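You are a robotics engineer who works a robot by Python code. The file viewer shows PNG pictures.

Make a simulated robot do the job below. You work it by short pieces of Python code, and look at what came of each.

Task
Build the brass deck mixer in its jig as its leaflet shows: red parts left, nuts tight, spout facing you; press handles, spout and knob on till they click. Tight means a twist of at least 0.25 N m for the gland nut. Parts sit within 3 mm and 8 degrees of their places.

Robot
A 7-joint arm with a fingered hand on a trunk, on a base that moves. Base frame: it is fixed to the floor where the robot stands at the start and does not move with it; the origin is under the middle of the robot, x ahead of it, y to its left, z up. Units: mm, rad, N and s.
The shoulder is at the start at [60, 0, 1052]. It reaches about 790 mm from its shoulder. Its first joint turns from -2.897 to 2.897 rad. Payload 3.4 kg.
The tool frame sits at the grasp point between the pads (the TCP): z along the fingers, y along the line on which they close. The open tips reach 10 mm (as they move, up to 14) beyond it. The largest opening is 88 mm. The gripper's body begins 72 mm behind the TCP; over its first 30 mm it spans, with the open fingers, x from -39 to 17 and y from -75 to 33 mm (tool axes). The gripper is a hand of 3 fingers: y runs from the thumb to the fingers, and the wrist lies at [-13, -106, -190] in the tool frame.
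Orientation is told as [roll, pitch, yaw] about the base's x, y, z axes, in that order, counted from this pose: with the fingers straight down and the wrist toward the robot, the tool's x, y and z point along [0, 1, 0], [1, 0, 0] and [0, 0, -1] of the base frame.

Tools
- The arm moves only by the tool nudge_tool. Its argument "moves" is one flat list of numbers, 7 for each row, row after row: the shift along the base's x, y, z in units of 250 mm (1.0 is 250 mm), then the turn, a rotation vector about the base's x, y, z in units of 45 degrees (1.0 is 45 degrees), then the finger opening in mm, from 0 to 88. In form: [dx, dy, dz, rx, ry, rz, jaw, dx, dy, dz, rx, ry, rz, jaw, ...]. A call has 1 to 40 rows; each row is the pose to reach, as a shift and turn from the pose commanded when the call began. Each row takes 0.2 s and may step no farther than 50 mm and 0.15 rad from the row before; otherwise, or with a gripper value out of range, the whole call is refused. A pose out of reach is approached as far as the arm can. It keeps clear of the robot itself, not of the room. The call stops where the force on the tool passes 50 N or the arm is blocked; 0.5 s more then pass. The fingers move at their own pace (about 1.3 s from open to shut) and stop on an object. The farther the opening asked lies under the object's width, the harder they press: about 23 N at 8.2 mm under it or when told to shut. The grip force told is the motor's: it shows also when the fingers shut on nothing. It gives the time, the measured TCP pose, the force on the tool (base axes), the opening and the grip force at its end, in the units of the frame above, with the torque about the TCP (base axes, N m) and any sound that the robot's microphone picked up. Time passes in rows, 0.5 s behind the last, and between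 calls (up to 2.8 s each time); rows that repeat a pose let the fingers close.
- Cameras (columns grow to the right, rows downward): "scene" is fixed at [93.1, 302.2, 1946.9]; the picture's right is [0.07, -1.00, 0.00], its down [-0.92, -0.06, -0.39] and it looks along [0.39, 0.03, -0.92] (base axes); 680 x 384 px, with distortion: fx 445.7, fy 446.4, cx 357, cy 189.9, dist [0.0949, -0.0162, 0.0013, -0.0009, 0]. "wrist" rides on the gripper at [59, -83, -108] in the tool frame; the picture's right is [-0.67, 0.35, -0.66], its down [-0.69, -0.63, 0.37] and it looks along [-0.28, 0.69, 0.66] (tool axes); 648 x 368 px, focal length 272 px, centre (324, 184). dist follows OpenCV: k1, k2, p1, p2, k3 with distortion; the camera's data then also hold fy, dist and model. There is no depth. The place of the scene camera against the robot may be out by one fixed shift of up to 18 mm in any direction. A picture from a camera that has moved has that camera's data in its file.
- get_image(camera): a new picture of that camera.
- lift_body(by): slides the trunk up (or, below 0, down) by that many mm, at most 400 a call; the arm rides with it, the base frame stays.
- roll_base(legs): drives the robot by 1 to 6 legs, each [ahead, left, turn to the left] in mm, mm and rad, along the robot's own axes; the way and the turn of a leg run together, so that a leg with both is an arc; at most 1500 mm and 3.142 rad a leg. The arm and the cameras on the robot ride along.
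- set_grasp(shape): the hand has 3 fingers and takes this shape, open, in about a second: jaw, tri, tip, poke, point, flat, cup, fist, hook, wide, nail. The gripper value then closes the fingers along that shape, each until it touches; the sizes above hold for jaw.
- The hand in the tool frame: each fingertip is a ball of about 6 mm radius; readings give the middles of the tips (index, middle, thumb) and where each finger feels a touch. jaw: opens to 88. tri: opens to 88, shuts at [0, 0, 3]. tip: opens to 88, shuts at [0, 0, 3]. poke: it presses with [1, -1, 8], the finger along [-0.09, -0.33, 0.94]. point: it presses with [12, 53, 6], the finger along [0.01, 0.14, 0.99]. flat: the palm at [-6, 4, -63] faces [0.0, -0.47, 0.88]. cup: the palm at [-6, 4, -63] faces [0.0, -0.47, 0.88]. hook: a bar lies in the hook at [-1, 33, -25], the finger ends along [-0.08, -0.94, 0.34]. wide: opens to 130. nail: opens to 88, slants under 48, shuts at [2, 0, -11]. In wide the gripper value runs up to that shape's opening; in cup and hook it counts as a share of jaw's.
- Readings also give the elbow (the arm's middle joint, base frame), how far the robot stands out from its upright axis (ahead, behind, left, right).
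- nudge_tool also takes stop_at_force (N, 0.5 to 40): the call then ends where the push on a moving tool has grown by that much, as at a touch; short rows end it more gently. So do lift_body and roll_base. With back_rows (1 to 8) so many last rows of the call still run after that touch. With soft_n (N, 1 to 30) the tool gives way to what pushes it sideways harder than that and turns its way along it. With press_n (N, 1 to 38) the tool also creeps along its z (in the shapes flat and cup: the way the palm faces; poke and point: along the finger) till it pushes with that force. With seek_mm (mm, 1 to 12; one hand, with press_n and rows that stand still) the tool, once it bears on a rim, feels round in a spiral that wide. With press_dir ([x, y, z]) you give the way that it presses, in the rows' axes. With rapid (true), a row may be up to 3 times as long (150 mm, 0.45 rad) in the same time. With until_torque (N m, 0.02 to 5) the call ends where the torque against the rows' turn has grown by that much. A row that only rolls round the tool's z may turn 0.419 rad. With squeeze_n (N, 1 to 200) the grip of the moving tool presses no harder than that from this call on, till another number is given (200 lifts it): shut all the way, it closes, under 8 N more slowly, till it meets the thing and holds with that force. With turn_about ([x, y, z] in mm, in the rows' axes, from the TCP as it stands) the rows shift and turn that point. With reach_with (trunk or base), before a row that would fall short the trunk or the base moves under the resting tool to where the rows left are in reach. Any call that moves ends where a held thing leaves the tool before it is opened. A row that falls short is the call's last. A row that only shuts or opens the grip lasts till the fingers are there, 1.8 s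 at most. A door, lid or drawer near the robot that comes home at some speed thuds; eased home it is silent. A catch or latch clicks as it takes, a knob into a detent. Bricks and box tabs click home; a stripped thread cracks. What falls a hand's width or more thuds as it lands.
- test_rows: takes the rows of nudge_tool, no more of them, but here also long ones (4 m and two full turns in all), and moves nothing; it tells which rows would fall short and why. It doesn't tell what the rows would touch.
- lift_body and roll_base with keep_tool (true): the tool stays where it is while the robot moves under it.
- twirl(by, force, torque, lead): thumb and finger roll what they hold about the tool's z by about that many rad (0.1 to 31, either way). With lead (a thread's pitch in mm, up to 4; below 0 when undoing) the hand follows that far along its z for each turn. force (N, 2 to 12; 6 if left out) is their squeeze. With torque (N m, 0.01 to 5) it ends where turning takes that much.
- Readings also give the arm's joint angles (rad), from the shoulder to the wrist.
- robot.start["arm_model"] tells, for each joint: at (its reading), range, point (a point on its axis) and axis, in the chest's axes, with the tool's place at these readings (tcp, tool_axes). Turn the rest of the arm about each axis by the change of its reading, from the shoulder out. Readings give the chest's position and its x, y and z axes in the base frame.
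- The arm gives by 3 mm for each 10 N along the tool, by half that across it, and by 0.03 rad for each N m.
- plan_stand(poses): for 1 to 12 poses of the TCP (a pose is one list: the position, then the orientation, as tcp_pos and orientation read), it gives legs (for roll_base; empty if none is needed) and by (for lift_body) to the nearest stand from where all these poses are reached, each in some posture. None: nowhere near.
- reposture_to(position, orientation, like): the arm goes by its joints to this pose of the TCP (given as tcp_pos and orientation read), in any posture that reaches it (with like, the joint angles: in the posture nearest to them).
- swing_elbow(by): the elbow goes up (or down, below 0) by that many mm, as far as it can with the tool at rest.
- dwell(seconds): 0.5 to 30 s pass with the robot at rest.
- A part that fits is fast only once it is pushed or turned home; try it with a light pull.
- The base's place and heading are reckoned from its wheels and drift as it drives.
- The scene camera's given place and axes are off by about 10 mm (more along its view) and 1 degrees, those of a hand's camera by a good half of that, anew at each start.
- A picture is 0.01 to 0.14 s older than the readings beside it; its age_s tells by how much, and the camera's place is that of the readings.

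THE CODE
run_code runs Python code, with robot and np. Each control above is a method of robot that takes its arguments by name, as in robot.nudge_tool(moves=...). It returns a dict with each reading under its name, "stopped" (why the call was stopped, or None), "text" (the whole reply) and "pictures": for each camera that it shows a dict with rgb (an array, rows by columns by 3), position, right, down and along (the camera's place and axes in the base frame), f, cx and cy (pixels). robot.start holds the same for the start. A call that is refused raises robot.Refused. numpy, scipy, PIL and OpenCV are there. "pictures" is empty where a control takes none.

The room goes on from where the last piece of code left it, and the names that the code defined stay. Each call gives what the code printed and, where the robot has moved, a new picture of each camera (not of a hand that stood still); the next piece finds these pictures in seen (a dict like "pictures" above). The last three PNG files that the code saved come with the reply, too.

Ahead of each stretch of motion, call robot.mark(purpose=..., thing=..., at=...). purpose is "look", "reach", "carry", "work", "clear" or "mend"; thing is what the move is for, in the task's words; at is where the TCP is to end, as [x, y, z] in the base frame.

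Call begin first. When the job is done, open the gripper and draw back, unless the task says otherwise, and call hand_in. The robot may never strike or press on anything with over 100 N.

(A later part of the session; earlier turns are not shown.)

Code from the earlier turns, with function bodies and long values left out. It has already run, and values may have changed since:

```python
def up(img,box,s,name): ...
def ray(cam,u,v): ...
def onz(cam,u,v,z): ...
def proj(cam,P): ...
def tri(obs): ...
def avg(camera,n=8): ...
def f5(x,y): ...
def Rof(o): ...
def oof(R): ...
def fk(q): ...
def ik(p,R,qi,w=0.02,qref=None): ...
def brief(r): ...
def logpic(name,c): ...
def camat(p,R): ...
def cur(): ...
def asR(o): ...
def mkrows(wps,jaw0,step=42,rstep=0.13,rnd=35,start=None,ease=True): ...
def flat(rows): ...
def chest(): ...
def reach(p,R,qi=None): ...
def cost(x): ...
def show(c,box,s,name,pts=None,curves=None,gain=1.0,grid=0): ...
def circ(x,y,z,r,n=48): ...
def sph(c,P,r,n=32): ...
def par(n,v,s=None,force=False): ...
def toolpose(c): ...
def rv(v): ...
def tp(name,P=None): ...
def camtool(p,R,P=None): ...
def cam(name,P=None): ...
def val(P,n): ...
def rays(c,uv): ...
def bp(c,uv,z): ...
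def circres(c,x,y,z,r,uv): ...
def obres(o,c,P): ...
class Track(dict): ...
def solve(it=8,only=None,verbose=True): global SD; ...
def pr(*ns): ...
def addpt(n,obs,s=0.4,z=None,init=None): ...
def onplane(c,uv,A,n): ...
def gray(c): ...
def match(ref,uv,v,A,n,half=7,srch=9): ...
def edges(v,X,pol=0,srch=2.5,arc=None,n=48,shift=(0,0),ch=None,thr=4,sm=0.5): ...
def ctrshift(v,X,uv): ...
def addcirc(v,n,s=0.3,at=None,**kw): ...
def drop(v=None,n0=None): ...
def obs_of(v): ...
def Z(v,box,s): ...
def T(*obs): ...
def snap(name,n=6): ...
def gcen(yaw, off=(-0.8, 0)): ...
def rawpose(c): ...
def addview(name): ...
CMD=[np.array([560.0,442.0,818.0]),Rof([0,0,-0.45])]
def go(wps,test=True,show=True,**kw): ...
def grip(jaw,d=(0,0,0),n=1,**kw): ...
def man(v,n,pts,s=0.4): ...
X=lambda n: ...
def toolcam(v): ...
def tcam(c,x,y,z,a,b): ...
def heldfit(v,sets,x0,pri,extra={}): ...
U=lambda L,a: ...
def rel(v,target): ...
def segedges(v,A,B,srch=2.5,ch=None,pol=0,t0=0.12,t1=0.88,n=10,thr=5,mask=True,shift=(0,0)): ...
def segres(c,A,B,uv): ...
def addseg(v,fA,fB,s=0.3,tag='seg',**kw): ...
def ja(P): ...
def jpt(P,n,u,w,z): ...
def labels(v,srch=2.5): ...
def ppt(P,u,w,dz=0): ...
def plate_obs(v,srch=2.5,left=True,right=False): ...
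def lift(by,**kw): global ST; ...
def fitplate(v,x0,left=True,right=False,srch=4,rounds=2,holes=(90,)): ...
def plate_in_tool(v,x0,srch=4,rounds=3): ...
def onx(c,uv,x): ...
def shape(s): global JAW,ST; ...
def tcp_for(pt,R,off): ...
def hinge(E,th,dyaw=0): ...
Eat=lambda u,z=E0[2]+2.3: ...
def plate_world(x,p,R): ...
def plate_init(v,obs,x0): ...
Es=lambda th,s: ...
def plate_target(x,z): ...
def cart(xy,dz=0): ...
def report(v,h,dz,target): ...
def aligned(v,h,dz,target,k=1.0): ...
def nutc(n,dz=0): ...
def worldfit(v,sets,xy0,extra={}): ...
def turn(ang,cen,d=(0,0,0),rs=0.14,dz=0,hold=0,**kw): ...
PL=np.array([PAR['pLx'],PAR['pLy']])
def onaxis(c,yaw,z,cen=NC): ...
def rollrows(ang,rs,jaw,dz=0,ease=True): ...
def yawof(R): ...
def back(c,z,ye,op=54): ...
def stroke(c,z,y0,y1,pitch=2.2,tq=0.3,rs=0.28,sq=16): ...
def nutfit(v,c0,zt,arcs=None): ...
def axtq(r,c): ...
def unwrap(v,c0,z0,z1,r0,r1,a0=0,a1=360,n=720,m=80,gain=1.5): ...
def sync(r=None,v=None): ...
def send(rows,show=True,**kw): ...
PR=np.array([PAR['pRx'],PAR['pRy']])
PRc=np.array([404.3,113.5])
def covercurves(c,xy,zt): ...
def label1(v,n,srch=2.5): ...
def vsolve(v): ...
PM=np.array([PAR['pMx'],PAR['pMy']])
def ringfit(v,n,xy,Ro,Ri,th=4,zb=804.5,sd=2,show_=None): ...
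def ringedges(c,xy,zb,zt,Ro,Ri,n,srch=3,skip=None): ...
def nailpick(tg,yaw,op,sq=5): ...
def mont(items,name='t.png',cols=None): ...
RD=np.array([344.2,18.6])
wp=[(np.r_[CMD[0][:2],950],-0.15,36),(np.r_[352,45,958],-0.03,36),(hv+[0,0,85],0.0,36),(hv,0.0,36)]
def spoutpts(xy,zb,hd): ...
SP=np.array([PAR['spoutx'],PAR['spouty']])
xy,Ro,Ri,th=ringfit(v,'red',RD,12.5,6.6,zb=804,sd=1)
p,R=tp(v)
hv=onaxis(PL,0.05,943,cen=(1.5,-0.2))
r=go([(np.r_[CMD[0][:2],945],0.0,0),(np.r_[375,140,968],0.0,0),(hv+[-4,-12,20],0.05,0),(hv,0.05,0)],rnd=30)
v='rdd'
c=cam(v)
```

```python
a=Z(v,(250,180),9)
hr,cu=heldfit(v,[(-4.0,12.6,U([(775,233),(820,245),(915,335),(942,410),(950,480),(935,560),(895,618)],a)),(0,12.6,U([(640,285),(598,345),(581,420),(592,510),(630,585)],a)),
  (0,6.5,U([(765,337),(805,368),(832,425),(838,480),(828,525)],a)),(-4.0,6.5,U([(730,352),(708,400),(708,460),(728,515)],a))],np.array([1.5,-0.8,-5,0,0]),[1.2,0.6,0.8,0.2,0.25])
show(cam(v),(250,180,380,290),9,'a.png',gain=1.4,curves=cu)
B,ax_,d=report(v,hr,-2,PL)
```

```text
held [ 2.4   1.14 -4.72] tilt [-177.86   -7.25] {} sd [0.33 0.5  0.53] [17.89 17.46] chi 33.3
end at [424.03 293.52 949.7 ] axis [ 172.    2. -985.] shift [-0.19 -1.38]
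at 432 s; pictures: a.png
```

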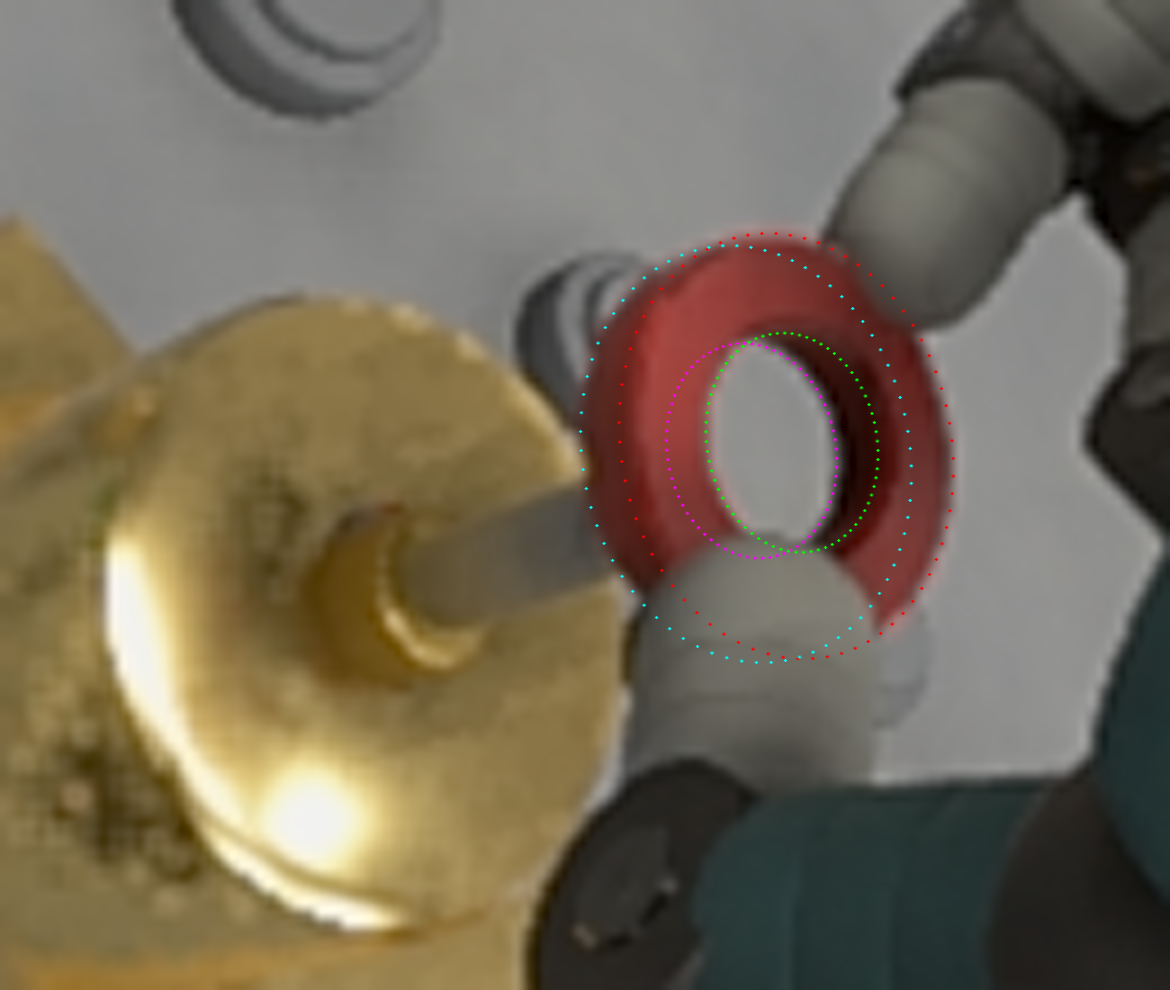

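```python
h=np.array([3.0,0.0,-7.5,-0.15,0.0])
tc,Rc,zb=aligned(v,h,0,PL,k=0.9); print(tc,zb)
dz=zb-(909+2.3)
r=go([(tc-[0,0,5],Rc,0)],step=5,rstep=0.07,ease=False) if False else None
r=go([(tc-[0,0,5],Rc,0),(tc-[0,0,dz],Rc,0)],step=3.5,rstep=0.06,stop_at_force=2,rnd=1); print('ring mid z',zb-(tc[2]-CMD[0][2]))
c=snap('rde'); show(c,(260,160,420,300),7,'a.png',gain=1.4)
```

```text
[423.77 288.67 943.07] 950.515667090735
stop: None | t 435.3 tcp [425.0, 288.1, 905.7] o [0.001, 0.134, 0.049] F [0.0, 0.9, 0.3] T [-0.03, 0.0, -0.01] gap 20.2 gf 5.3
    fingertips: [[1.5, 14.6, -11.0], [-6.9, -1.4, -48.1], [1.6, -17.0, -11.6]] | touch: [[2.0, 10.8, -9.1], -, [1.8, -13.0, -6.3]] | stops so far: 1 | CMD [423.77 288.67 903.86]
ring mid z 911.3
at 435 s; pictures: scene, wrist, a.png
```

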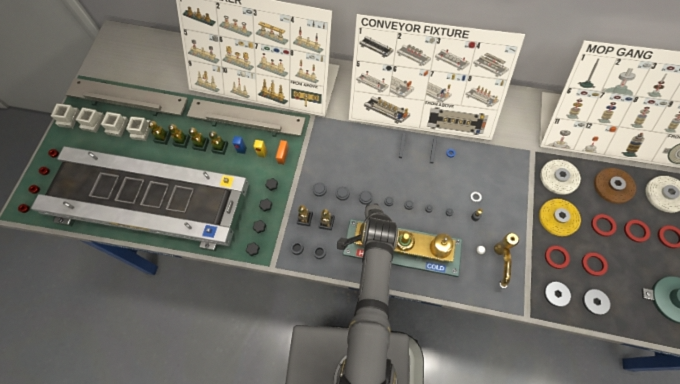

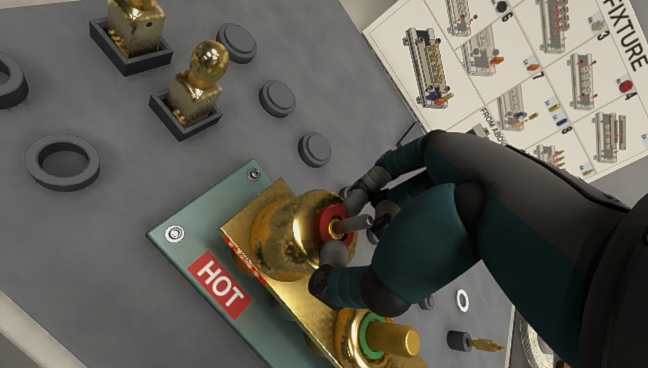

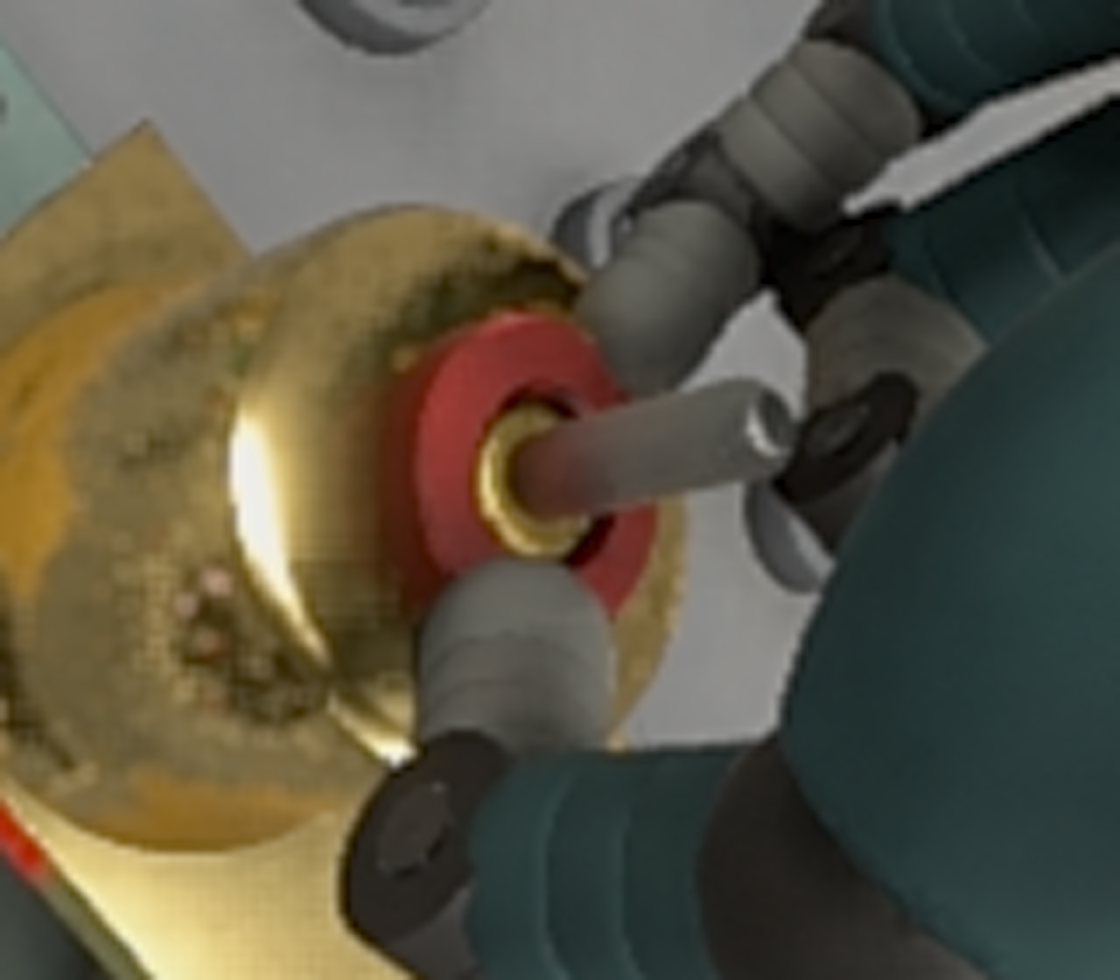

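```python
robot.mark(purpose='clear',thing='red ring',at=[PL[0],PL[1],955])
r=grip(34)
c=snap('rdf'); show(c,(260,160,420,300),6,'a.png',gain=1.4)
print('leaflet foot',bp(cam('s1a'),[[322,175],[130,62]],803), 'rail',bp(cam('s1a'),[[40,200],[130,90]],812))
BL=np.array([704.4,75.4])
robot.mark(purpose='reach',thing='blue ring',at=[BL[0],BL[1],798])
hv=onaxis(BL,-0.42,812,cen=(2.0,-0.3))
r=go([(np.r_[CMD[0][:2],958],0.05,36),(np.r_[610,160,925],-0.3,36),(hv+[0,0,40],-0.42,36),(hv,-0.42,36)],rnd=25)
v='bla'; c=snap(v); sync(v=v)
xy,Ro,Ri,th=ringfit(v,'blue',BL,12.6,6.5,zb=804,sd=1); p,R=tp(v); print(p,'ring in tool',R.T@(np.r_[xy,804]-p))
```

```text
stop: None | t 436.8 tcp [425.2, 287.9, 905.9] o [0.001, 0.133, 0.049] F [-0.4, -0.4, 2.3] T [0.0, -0.04, 0.02] gap 35.0 gf 0.0
    mean force: [-0.46, 0.38, 1.03] | fingertips: [[0.9, 24.1, -11.1], [-6.9, -2.6, -40.6], [1.5, -24.3, -10.4]] | touch: [[3.6, 20.9, -4.2], -, -] | stops so far: 1 | CMD [423.77 288.67 903.86]
leaflet foot [[758.75 -44.08 803.  ]
 [774.16 124.22 803.  ]] rail [[668.28 124.55 812.  ]
 [745.93 116.03 812.  ]]
stop: None | t 441.0 tcp [704.7, 73.1, 812.4] o [0.008, 0.003, -0.422] F [0.6, 0.5, 0.4] T [0.01, -0.01, 0.01] gap 35.6 gf 0.1
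    fingertips: [[0.8, 24.6, -10.3], [-6.9, -2.6, -40.6], [1.3, -24.7, -11.1]] | stops so far: 1 | CMD [703.86  73.45 812.  ]
world [704.58  74.07] {'Ro': 12.54, 'Ri': 6.53, 'th': 4.25} sd [0.13 0.19 0.18 0.15 0.41] chi 74.9
world [704.61  73.97] {'Ro': 12.67, 'Ri': 6.48, 'th': 4.03} sd [0.13 0.19 0.19 0.15 0.42] chi 35.3
[704.42  72.66 812.48] ring in tool [ 1.22 -0.34  8.49]
at 441 s; pictures: scene, wrist, a.png, t.png
```

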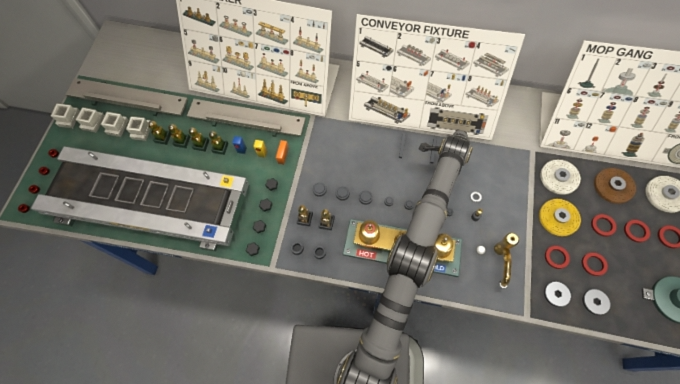

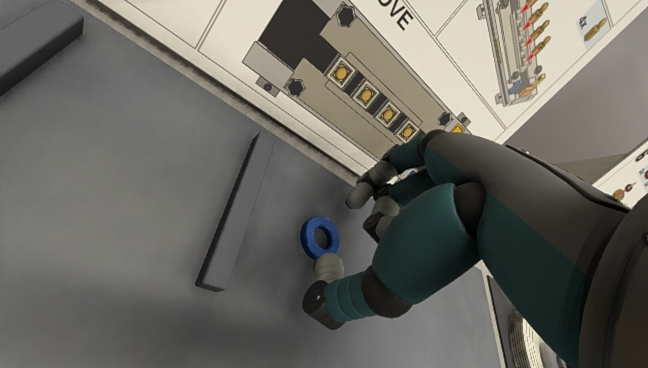

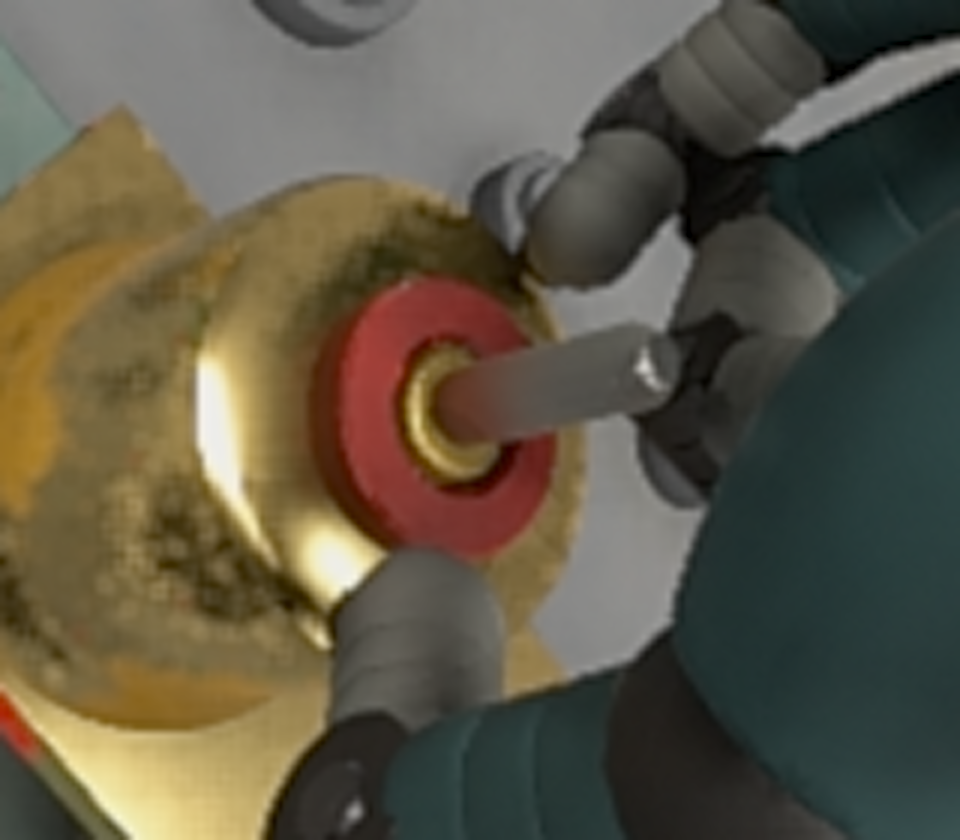

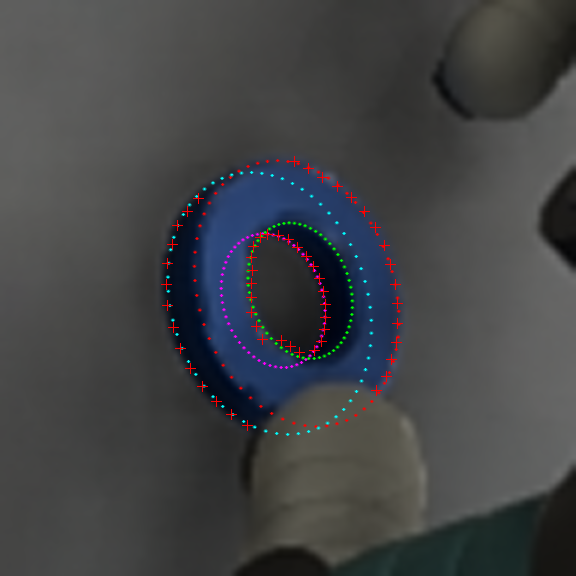

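```python
CMD[1]=Rof([0.005,0.002,-0.421])
r=nailpick(CMD[0]+asR(-0.42)@[-0.9,0.0,0],-0.42,36)
assert r['finger_gap']>15 and not r['stopped']
robot.mark(purpose='carry',thing='blue ring',at=[PR[0],PR[1],905])
r=go([(CMD[0]+[0,0,24],CMD[1],0)],step=8,ease=False); assert r['finger_gap']>15
hv=onaxis(PRc,-0.42,943,cen=(2.5,-0.2))
r=go([(CMD[0]+[-15,2,60],-0.42,0),(hv+[60,-8,22],-0.42,0),(hv+[0,0,16],-0.42,0),(hv,-0.42,0)],rnd=25)
v='bld'; c=snap(v); label1(v,'cold'); vsolve(v); c=cam(v); show(c,(250,180,380,290),9,'a.png',gain=1.5,curves=[proj(c,circ(*PRc,937.5,3.5,n=24)),proj(c,circ(*PRc,914,5.6,n=24)),proj(c,circ(*PRc,908.3,22.1))])
```

```text
stop: None | t 441.9 tcp [703.6, 73.0, 800.8] o [-0.001, -0.004, -0.422] F [1.0, -0.1, -0.7] T [-0.01, 0.01, 0.02] gap 35.6 gf 0.1
    fingertips: [[0.8, 24.6, -10.3], [-6.9, -2.6, -40.6], [1.3, -24.7, -11.1]] | stops so far: 1 | CMD [704.19  72.06 801.  ]
stop: None | t 443.3 tcp [705.0, 73.7, 799.2] o [-0.001, -0.004, -0.422] F [-0.7, -0.5, 3.0] T [0.01, -0.01, 0.01] gap 37.1 gf 0.1
    mean force: [0.01, -0.45, 1.18] | fingertips: [[0.6, 23.9, -11.3], [-6.9, -2.6, -40.6], [1.7, -25.2, -11.8]] | touch: [[4.4, 20.7, -6.3], -, [-2.3, -20.3, -5.3]] | stops so far: 1 | CMD [704.19  72.06 799.2 ]
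stop: None | t 444.6 tcp [704.9, 73.5, 799.3] o [-0.001, -0.004, -0.422] F [1.1, 0.4, 1.0] T [0.02, -0.01, -0.02] gap 21.3 gf 5.4
    mean force: [1.47, -0.81, 3.13] | fingertips: [[1.7, 16.3, -10.8], [-6.8, -3.1, -41.4], [1.6, -17.9, -12.0]] | touch: [[2.5, 11.7, -9.4], -, [2.1, -13.6, -10.7]] | stops so far: 1 | CMD [704.19  72.06 799.3 ]
stop: None | t 445.8 tcp [704.0, 73.1, 820.6] o [-0.001, -0.004, -0.422] F [0.4, 1.6, 0.5] T [0.0, -0.03, -0.01] gap 19.5 gf 5.3
    fingertips: [[2.0, 14.6, -11.2], [-7.4, -2.6, -47.2], [1.6, -17.9, -10.4]] | touch: [[1.4, 10.3, -8.2], -, [1.5, -13.6, -5.6]] | stops so far: 1 | CMD [704.19  72.06 823.3 ]
stop: None | t 449.1 tcp [403.4, 111.6, 941.7] o [-0.006, 0.001, -0.423] F [0.0, 0.5, -0.2] T [-0.02, -0.01, 0.02] gap 19.5 gf 4.7
    fingertips: [[2.4, 15.0, -9.9], [-6.7, -3.2, -47.8], [1.8, -17.1, -11.0]] | touch: [[1.7, 12.0, -8.2], -, [1.0, -12.7, -4.8]] | stops so far: 1 | CMD [403.46 111.14 943.  ]
bld [402.26 111.89 940.98] [  -5.96    0.67 -423.63] CMD [403.46 111.14 943.  ]
at 449 s; pictures: scene, wrist, a.png
```

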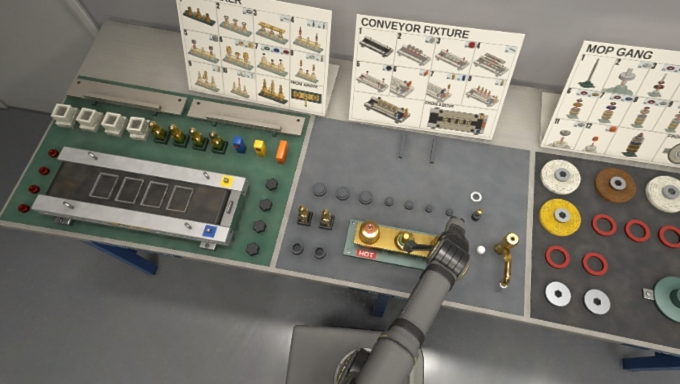

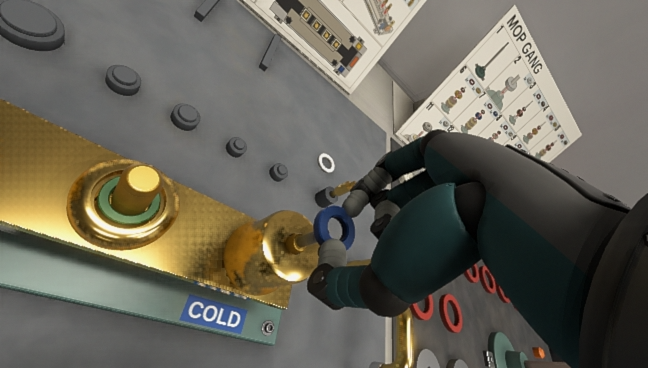

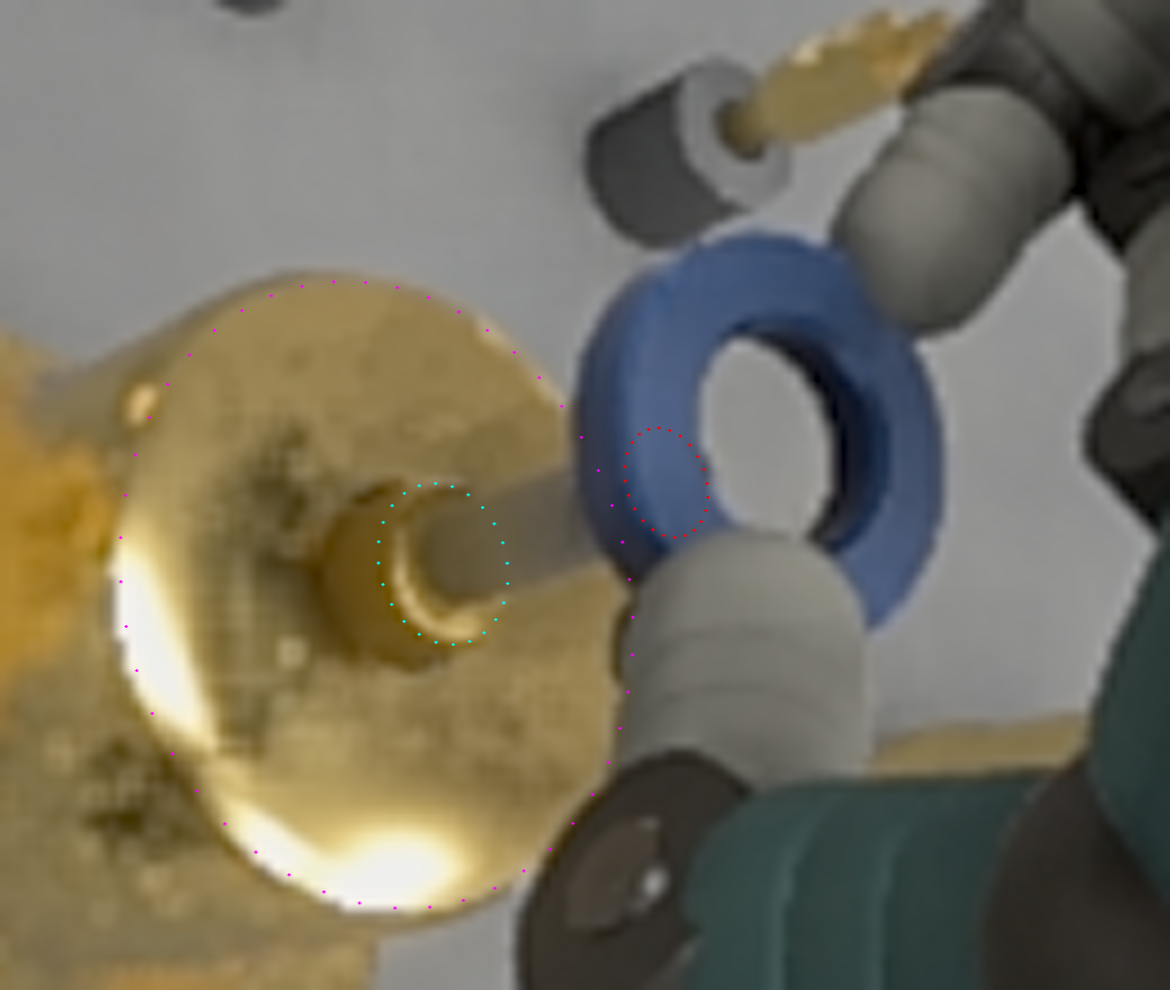

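```python
h=np.array([3.3,-0.1,-7.3,-0.15,0.0])
tc,Rc,zb=aligned(v,h,0,PRc,k=0.85); print(tc,zb)
dz=zb-(909+2.8)
r=go([(tc-[0,0,4],Rc,0),(tc-[0,0,dz],Rc,0)],step=3.5,rstep=0.06,stop_at_force=2,rnd=1); print('ring mid z',zb-(tc[2]-CMD[0][2]))
c=snap('ble'); show(c,(260,160,420,300),7,'a.png',gain=1.4)
```

```text
[403.4  110.07 943.03] 948.2635714359759
stop: None | t 452.1 tcp [404.0, 110.2, 904.9] o [0.002, 0.128, -0.42] F [-0.9, 0.4, 0.0] T [0.0, 0.02, 0.02] gap 19.5 gf 5.1
    fingertips: [[1.2, 17.1, -9.5], [-6.7, -3.2, -47.8], [1.6, -17.4, -12.2]] | touch: [[1.3, 12.5, -8.1], -, [1.4, -12.8, -6.7]] | stops so far: 1 | CMD [403.4  110.07 906.57]
ring mid z 911.8
at 452 s; pictures: scene, wrist, a.png
```

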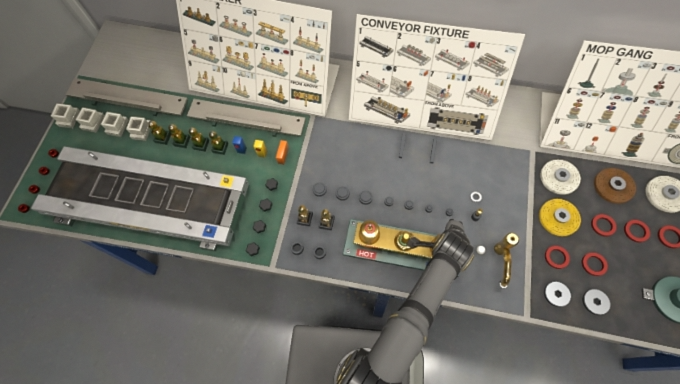

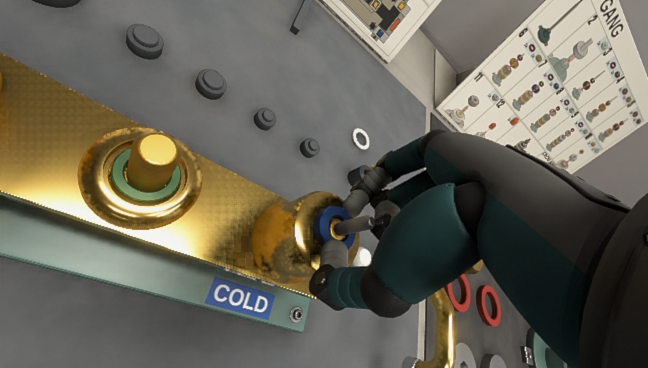

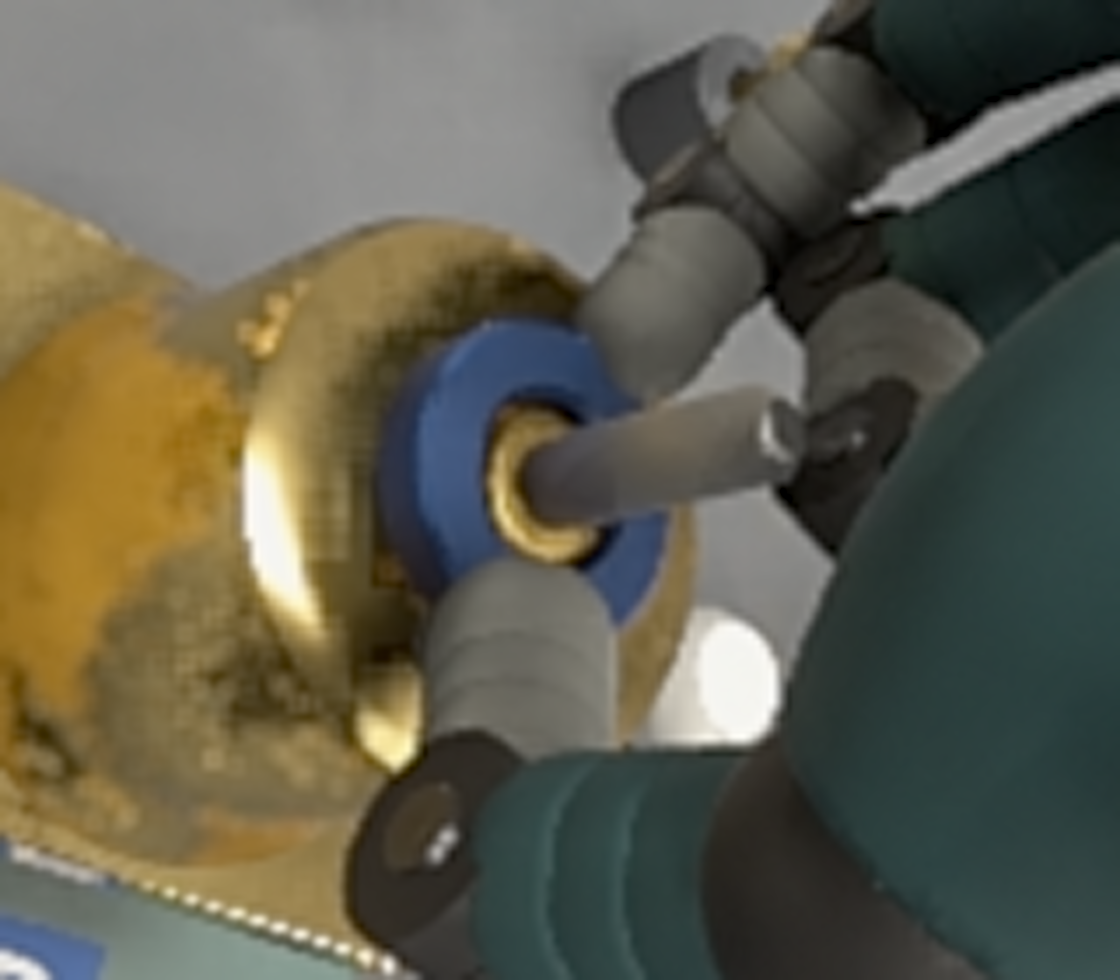

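```python
c=cam('ble'); print('risers',bp(c,[[312,146],[267,117],[214,80]],816.6))
c=cam('n2a'); print('holder',bp(c,[[71,355],[85,330],[112,319],[135,321]],804.5), bp(c,[[120,352]],860))
WH=np.array([574.7,7.0])
for yw in (-0.9,0.45):
    R=asR(yw); 
    for n,P in (('rod',[513.2,13.4]),('riser',bp(cam('ble'),[[312,146]],816.6)[0,:2]),('spout',SP)):
        print(yw,n,(R.T@np.r_[np.array(P)-WH,0])[:2].round())
```

```text
risers [[519.79  81.62 816.6 ]
 [525.28 135.49 816.6 ]
 [533.41 188.98 816.6 ]]
holder [[512.85  21.27 804.5 ]
 [521.82  18.73 804.5 ]
 [525.41   9.89 804.5 ]
 [523.8    0.62 804.5 ]] [[514.9  12.2 860. ]]
-0.9 rod [-44. -43.]
-0.9 riser [  3. -93.]
-0.9 spout [-150.  -47.]
0.45 rod [ 33. -53.]
0.45 riser [ 91. -17.]
0.45 spout [  13. -157.]
at 452 s; pictures: none, as the robot has not moved
```

```python
robot.mark(purpose='clear',thing='blue ring',at=[PR[0],PR[1],955])
r=grip(34,d=(0,0,1.0))
c=snap('blf'); show(c,(260,160,420,300),6,'a.png',gain=1.4)
robot.mark(purpose='reach',thing='white ring',at=[WH[0],WH[1],798])
hv=onaxis(WH,-1.1,812,cen=(2.0,-0.3))
r=go([(np.r_[CMD[0][:2],958],-0.45,36),(np.r_[540,45,940],-0.95,40),(hv+[0,0,75],-1.1,40),(hv,-1.1,40)],rnd=25)
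v='wha'; c=snap(v); sync(v=v); p,R=tp(v)
show(c,(280,190,380,290),9,'b.png',gain=1.2,curves=[proj(c,circ(*WH,808,14.3)),proj(c,circ(*WH,804,14.3)),proj(c,circ(*WH,808,9.6))]); print(p)
```

```text
stop: None | t 453.0 tcp [404.2, 110.0, 905.0] o [0.002, 0.128, -0.422] F [0.2, -0.6, 0.6] T [-0.02, -0.01, 0.01] gap 26.4 gf 0.1
    fingertips: [[1.8, 19.2, -9.8], [-6.7, -3.2, -47.8], [0.2, -21.1, -11.0]] | stops so far: 1 | CMD [403.4  110.07 907.57]
stop: None | t 456.1 tcp [573.1, 7.2, 808.7] o [0.001, 0.002, -1.101] F [0.7, 0.3, 0.4] T [0.02, 0.0, -0.02] gap 40.0 gf 0.0
    fingertips: [[0.7, 25.7, -9.5], [-7.6, -3.0, -39.8], [1.3, -26.7, -10.6]] | stops so far: 1 | CMD [573.05   5.83 812.  ]
[572.19   6.86 808.9 ]
at 456 s; pictures: scene, wrist, a.png, b.png
```

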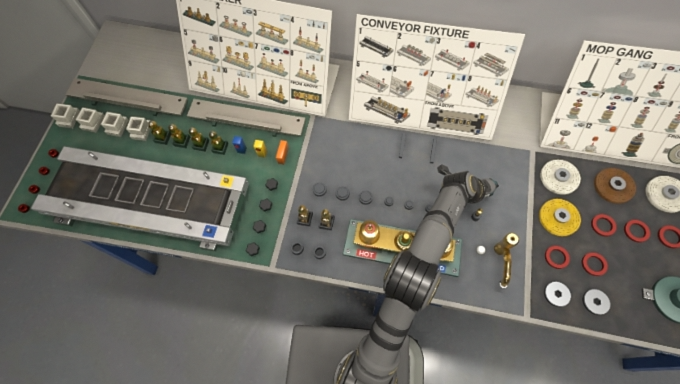

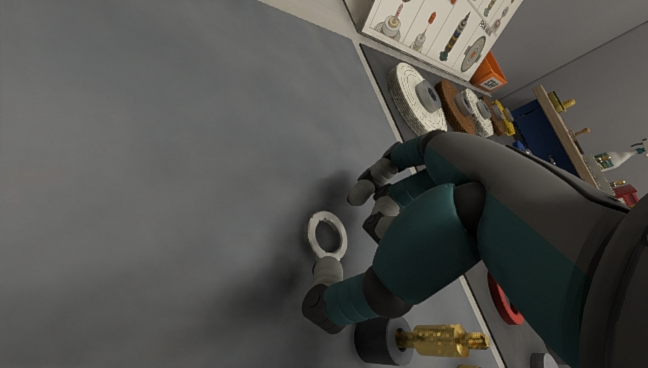

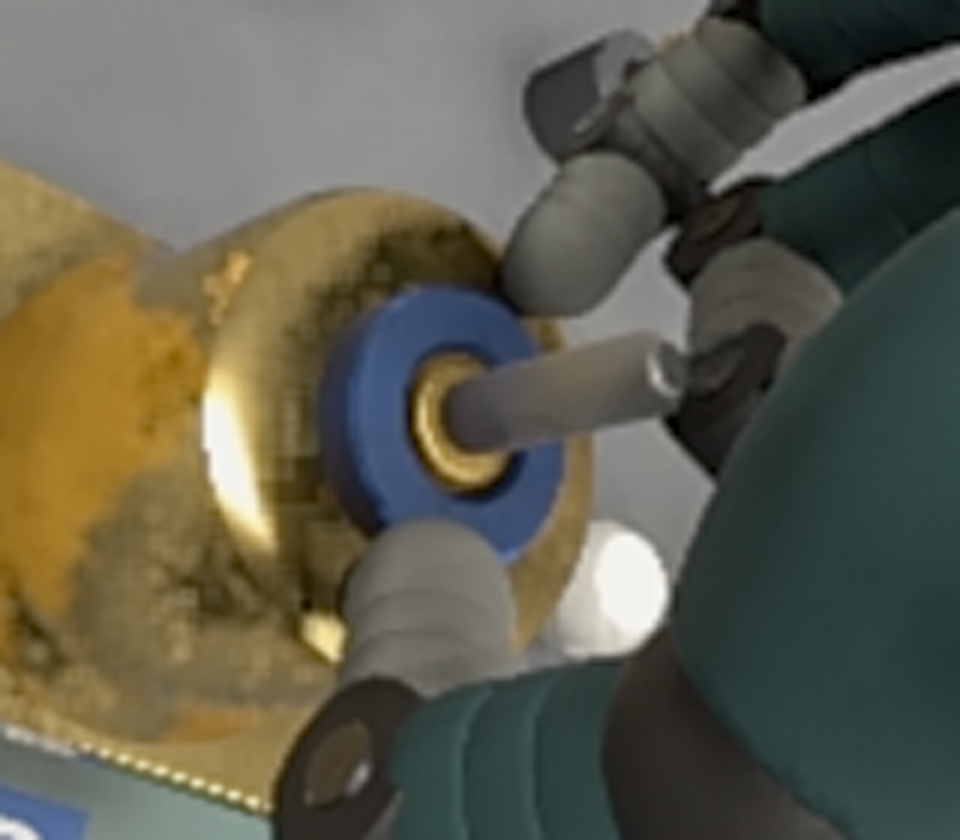

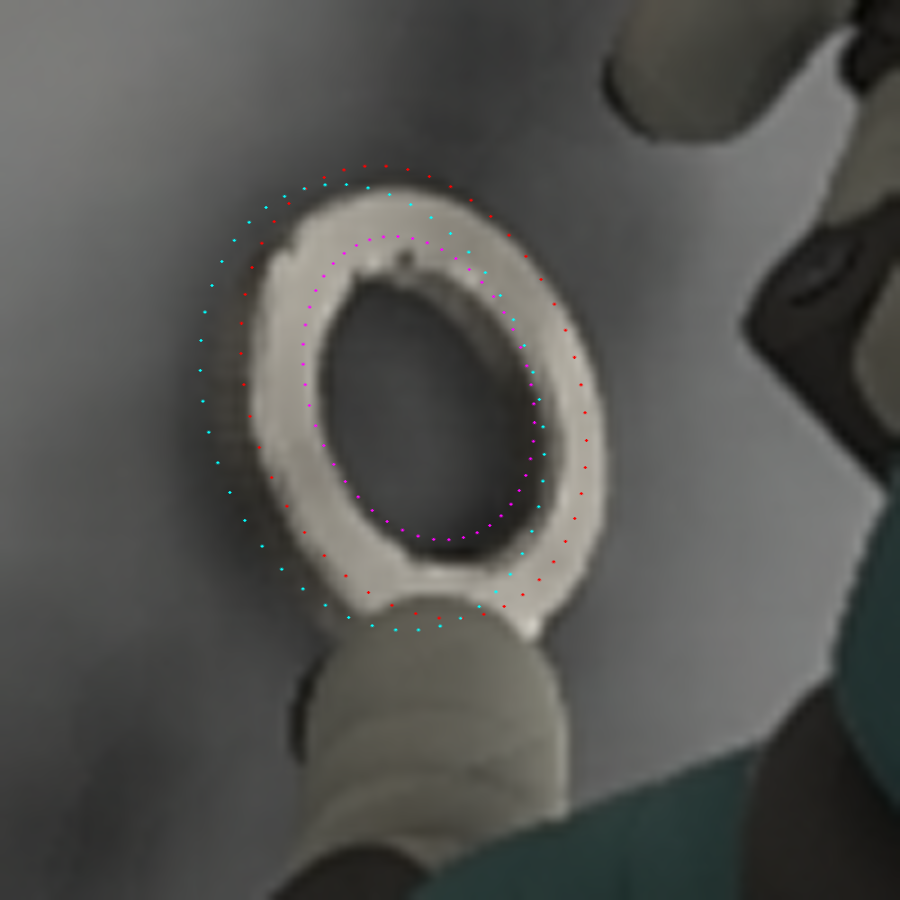

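```python
a=Z('wha',(280,190),9)
x,cu=worldfit('wha',[(807.6,'Ro',U([(400,186),(480,215),(550,292),(595,390),(607,470),(590,560),(300,232),(258,300),(250,390),(280,500),(330,580)],a)),(807.6,'Ri',U([(380,275),(330,330),(322,400),(350,495),(410,555)],a))],WH,extra={'Ro':(14.3,0.4),'Ri':(9.6,0.4)})
p,R=tp('wha'); t=R.T@(np.r_[x[:2],804]-p); print('ring in tool',t)
CMD[1]=asR(-1.1)
r=nailpick(CMD[0]+asR(-1.1)@[t[0]-2.0,t[1]+0.3,0],-1.1,40)
assert r['finger_gap']>15 and not r['stopped']
robot.mark(purpose='carry',thing='white ring',at=[PM[0],PM[1],879])
r=go([(CMD[0]+[0,0,24],CMD[1],0)],step=8,ease=False); assert r['finger_gap']>15
hv=onaxis(PM,-0.2,912,cen=(2.5,-0.2))
r=go([(CMD[0]+[0,3,70],-1.1,0),(hv+[85,-25,35],-0.35,0),(hv+[0,0,16],-0.2,0),(hv,-0.2,0)],rnd=25)
v='whd'; c=snap(v); label1(v,'hot'); vsolve(v); c=cam(v); show(c,(240,170,400,310),7,'a.png',gain=1.3,curves=[proj(c,circ(*PM,905,8.0))])
```

```text
world [572.52   6.47] {'Ro': 14.77, 'Ri': 9.5} sd [0.1  0.11 0.1  0.11] chi 5.4
ring in tool [0.11 0.5  4.9 ]
stop: None | t 457.0 tcp [571.9, 4.1, 802.9] o [0.001, 0.002, -1.101] F [-0.3, 0.3, -0.2] T [-0.02, -0.01, -0.01] gap 40.0 gf 0.1
    fingertips: [[0.7, 25.7, -9.5], [-7.6, -3.0, -39.8], [1.3, -26.7, -10.6]] | stops so far: 1 | CMD [571.33   5.46 801.  ]
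stop: None | t 458.6 tcp [571.3, 4.6, 797.8] o [-0.004, -0.003, -1.098] F [0.8, 0.0, 4.7] T [-0.03, 0.01, 0.05] gap 40.5 gf 0.0
    mean force: [0.06, -0.14, 1.88] | fingertips: [[0.9, 26.3, -10.2], [-7.6, -3.0, -39.8], [0.9, -26.4, -11.3]] | touch: [[3.0, 24.0, -4.7], -, -] | stops so far: 1 | CMD [571.33   5.46 797.8 ]
stop: None | t 459.9 tcp [571.3, 3.1, 800.3] o [-0.006, 0.0, -1.101] F [0.1, -1.1, 2.7] T [-0.02, -0.04, 0.01] gap 25.4 gf 5.0
    mean force: [0.54, -1.67, 3.77] | fingertips: [[1.8, 17.6, -9.9], [-8.0, -3.3, -39.9], [0.9, -19.5, -11.2]] | touch: [[4.0, 14.2, -6.4], -, [2.7, -14.7, -9.1]] | stops so far: 1 | CMD [571.33   5.46 800.3 ]
stop: None | t 461.0 tcp [571.2, 4.7, 821.0] o [-0.005, 0.002, -1.097] F [-0.2, 0.5, 0.2] T [0.03, -0.02, 0.02] gap 22.7 gf 3.1
    fingertips: [[1.5, 17.2, -10.1], [-7.3, -2.4, -44.9], [1.2, -17.6, -12.2]] | touch: [[3.8, 14.0, -5.2], -, [4.4, -13.0, -6.1]] | stops so far: 1 | CMD [571.33   5.46 824.3 ]
stop: None | t 464.6 tcp [415.6, 200.9, 910.1] o [-0.004, 0.003, -0.199] F [0.3, -0.7, -0.3] T [0.02, 0.01, 0.01] gap 21.7 gf 3.2
    fingertips: [[1.5, 17.2, -10.1], [-7.3, -2.4, -44.9], [0.5, -17.3, -11.4]] | touch: [[3.4, 13.9, -4.4], -, [4.9, -13.3, -5.7]] | stops so far: 1 | CMD [413.7  200.44 912.  ]
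whd [413.92 199.68 909.75] [  -4.61    3.02 -197.44] CMD [413.7  200.44 912.  ]
at 465 s; pictures: scene, wrist, a.png
```

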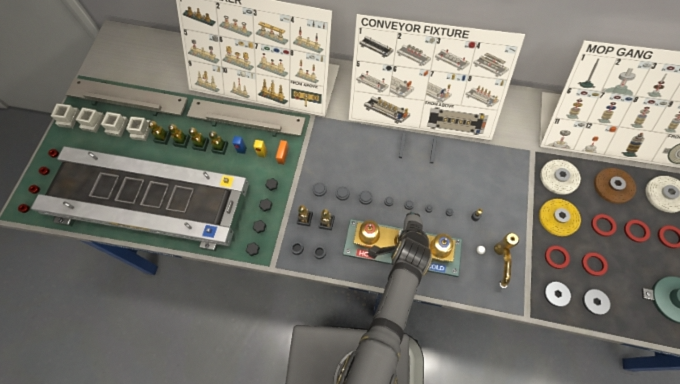

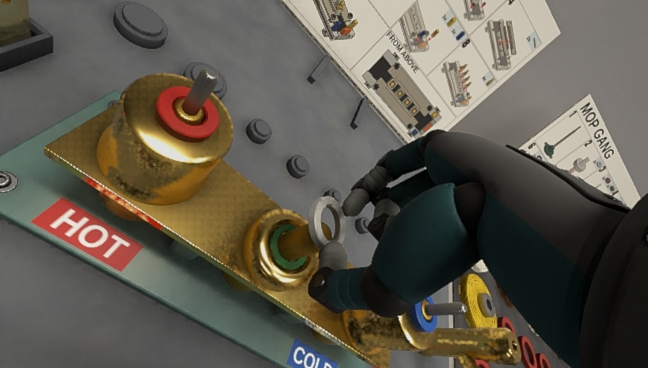

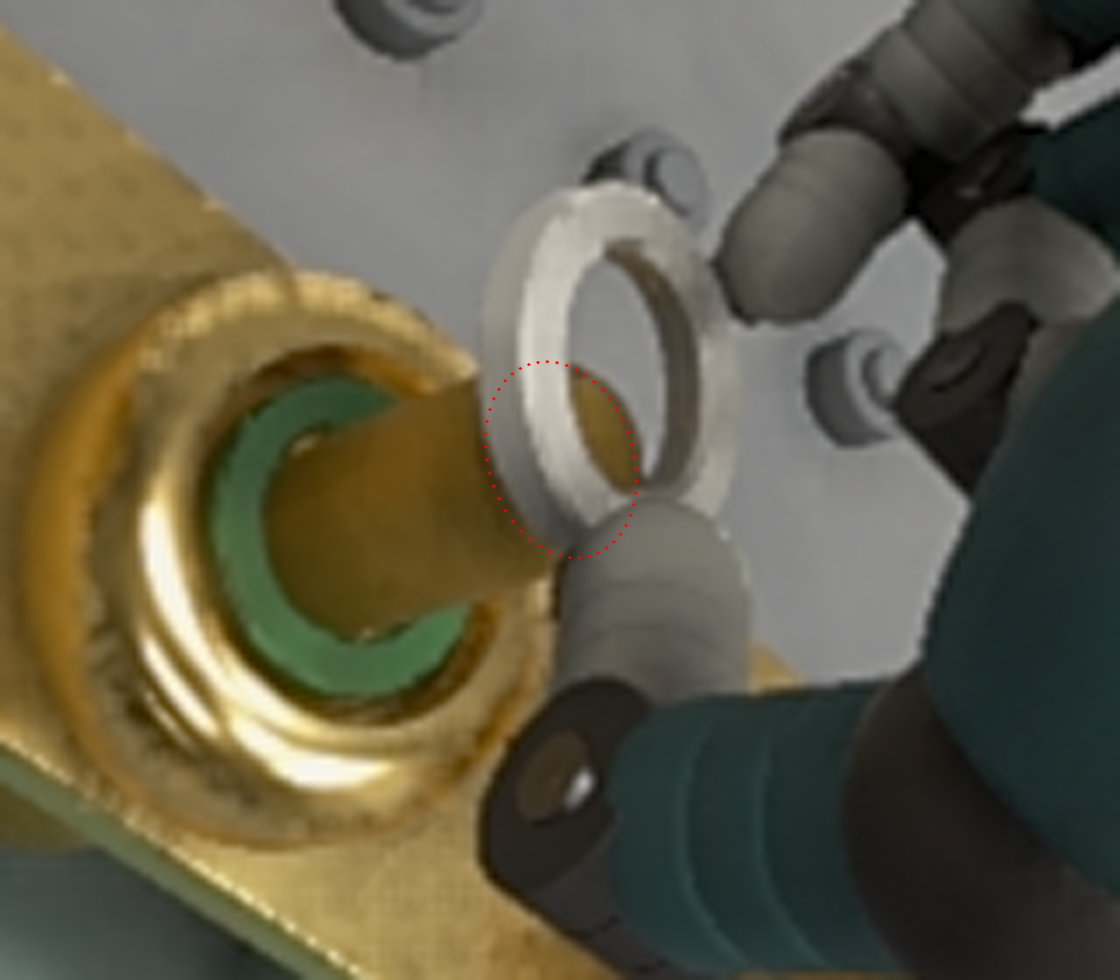

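```python
a=Z(v,(240,170),7)
hw,cu=heldfit(v,[(-3.6,14.6,U([(610,181),(660,200),(705,255),(730,330),(739,410),(728,490)],a)),(0,14.6,U([(545,198),(503,245),(484,310),(480,390),(497,475),(535,535)],a)),
  (0,9.55,U([(612,258),(645,300),(665,365),(666,425),(650,475)],a)),(-3.6,9.55,U([(592,268),(570,315),(568,375),(585,440),(615,485)],a))],np.array([7,0,-4,0,0]),[3,0.8,1.5,0.3,0.5])
show(cam(v),(240,170,400,310),7,'a.png',gain=1.3,curves=cu)
report(v,hw,-1.8,PM)
```

```text
held [ 8.89 -0.48 -5.53] tilt [ 17.26 273.89] {} sd [0.31 0.56 0.6 ] [8.97 8.06] chi 20.6
end at [415.16 208.04 916.98] axis [  33.  265. -964.] shift [-1.16 -5.12]
at 465 s; pictures: a.png
```

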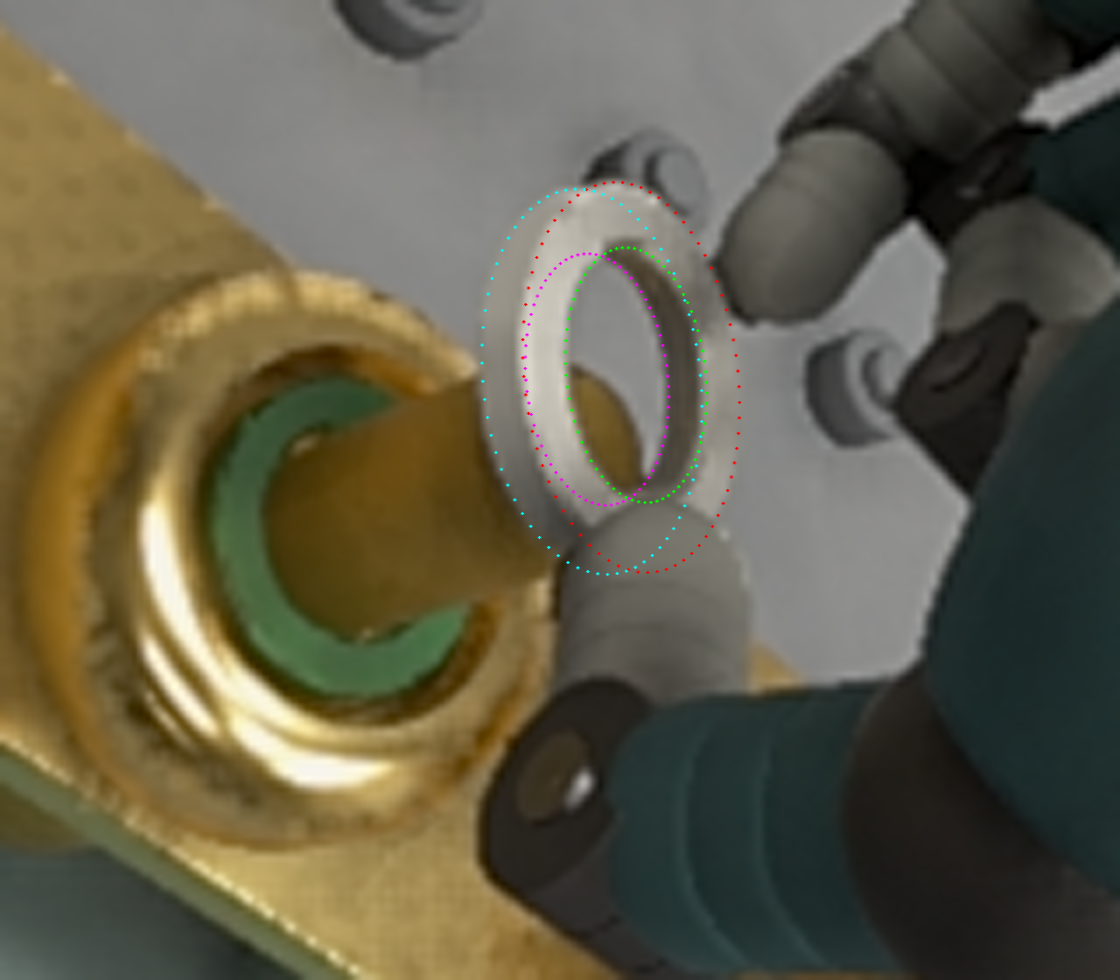

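```python
h=np.array([8.1,0.0,-6.7,0.02,0.274])
tc,Rc,zb=aligned(v,h,0,[414.05,202.7],k=0.8); print(tc,zb)
r=go([(tc-[0,0,5],Rc,0)],step=5,rstep=0.07)
v2='whe'; c=snap(v2); label1(v2,'hot'); vsolve(v2); c=cam(v2); show(c,(240,170,400,310),7,'a.png',gain=1.3,curves=[proj(c,circ(414.05,202.7,905,8.0)),cu[0]])
```

```text
[412.07 194.27 913.87] 916.4103166733811
stop: None | t 466.1 tcp [412.4, 194.7, 906.5] o [-0.216, -0.021, -0.193] F [-0.8, 0.0, 0.1] T [-0.02, -0.01, 0.02] gap 21.7 gf 2.7
    fingertips: [[1.5, 17.2, -10.1], [-7.3, -2.4, -44.9], [0.5, -17.3, -11.4]] | touch: [[4.7, 13.7, -5.4], -, [6.0, -13.3, -6.3]] | stops so far: 1 | CMD [412.07 194.27 908.87]
whe [411.83 192.91 906.56] [-217.18  -21.05 -192.8 ] CMD [412.07 194.27 908.87]
at 466 s; pictures: scene, wrist, a.png
```

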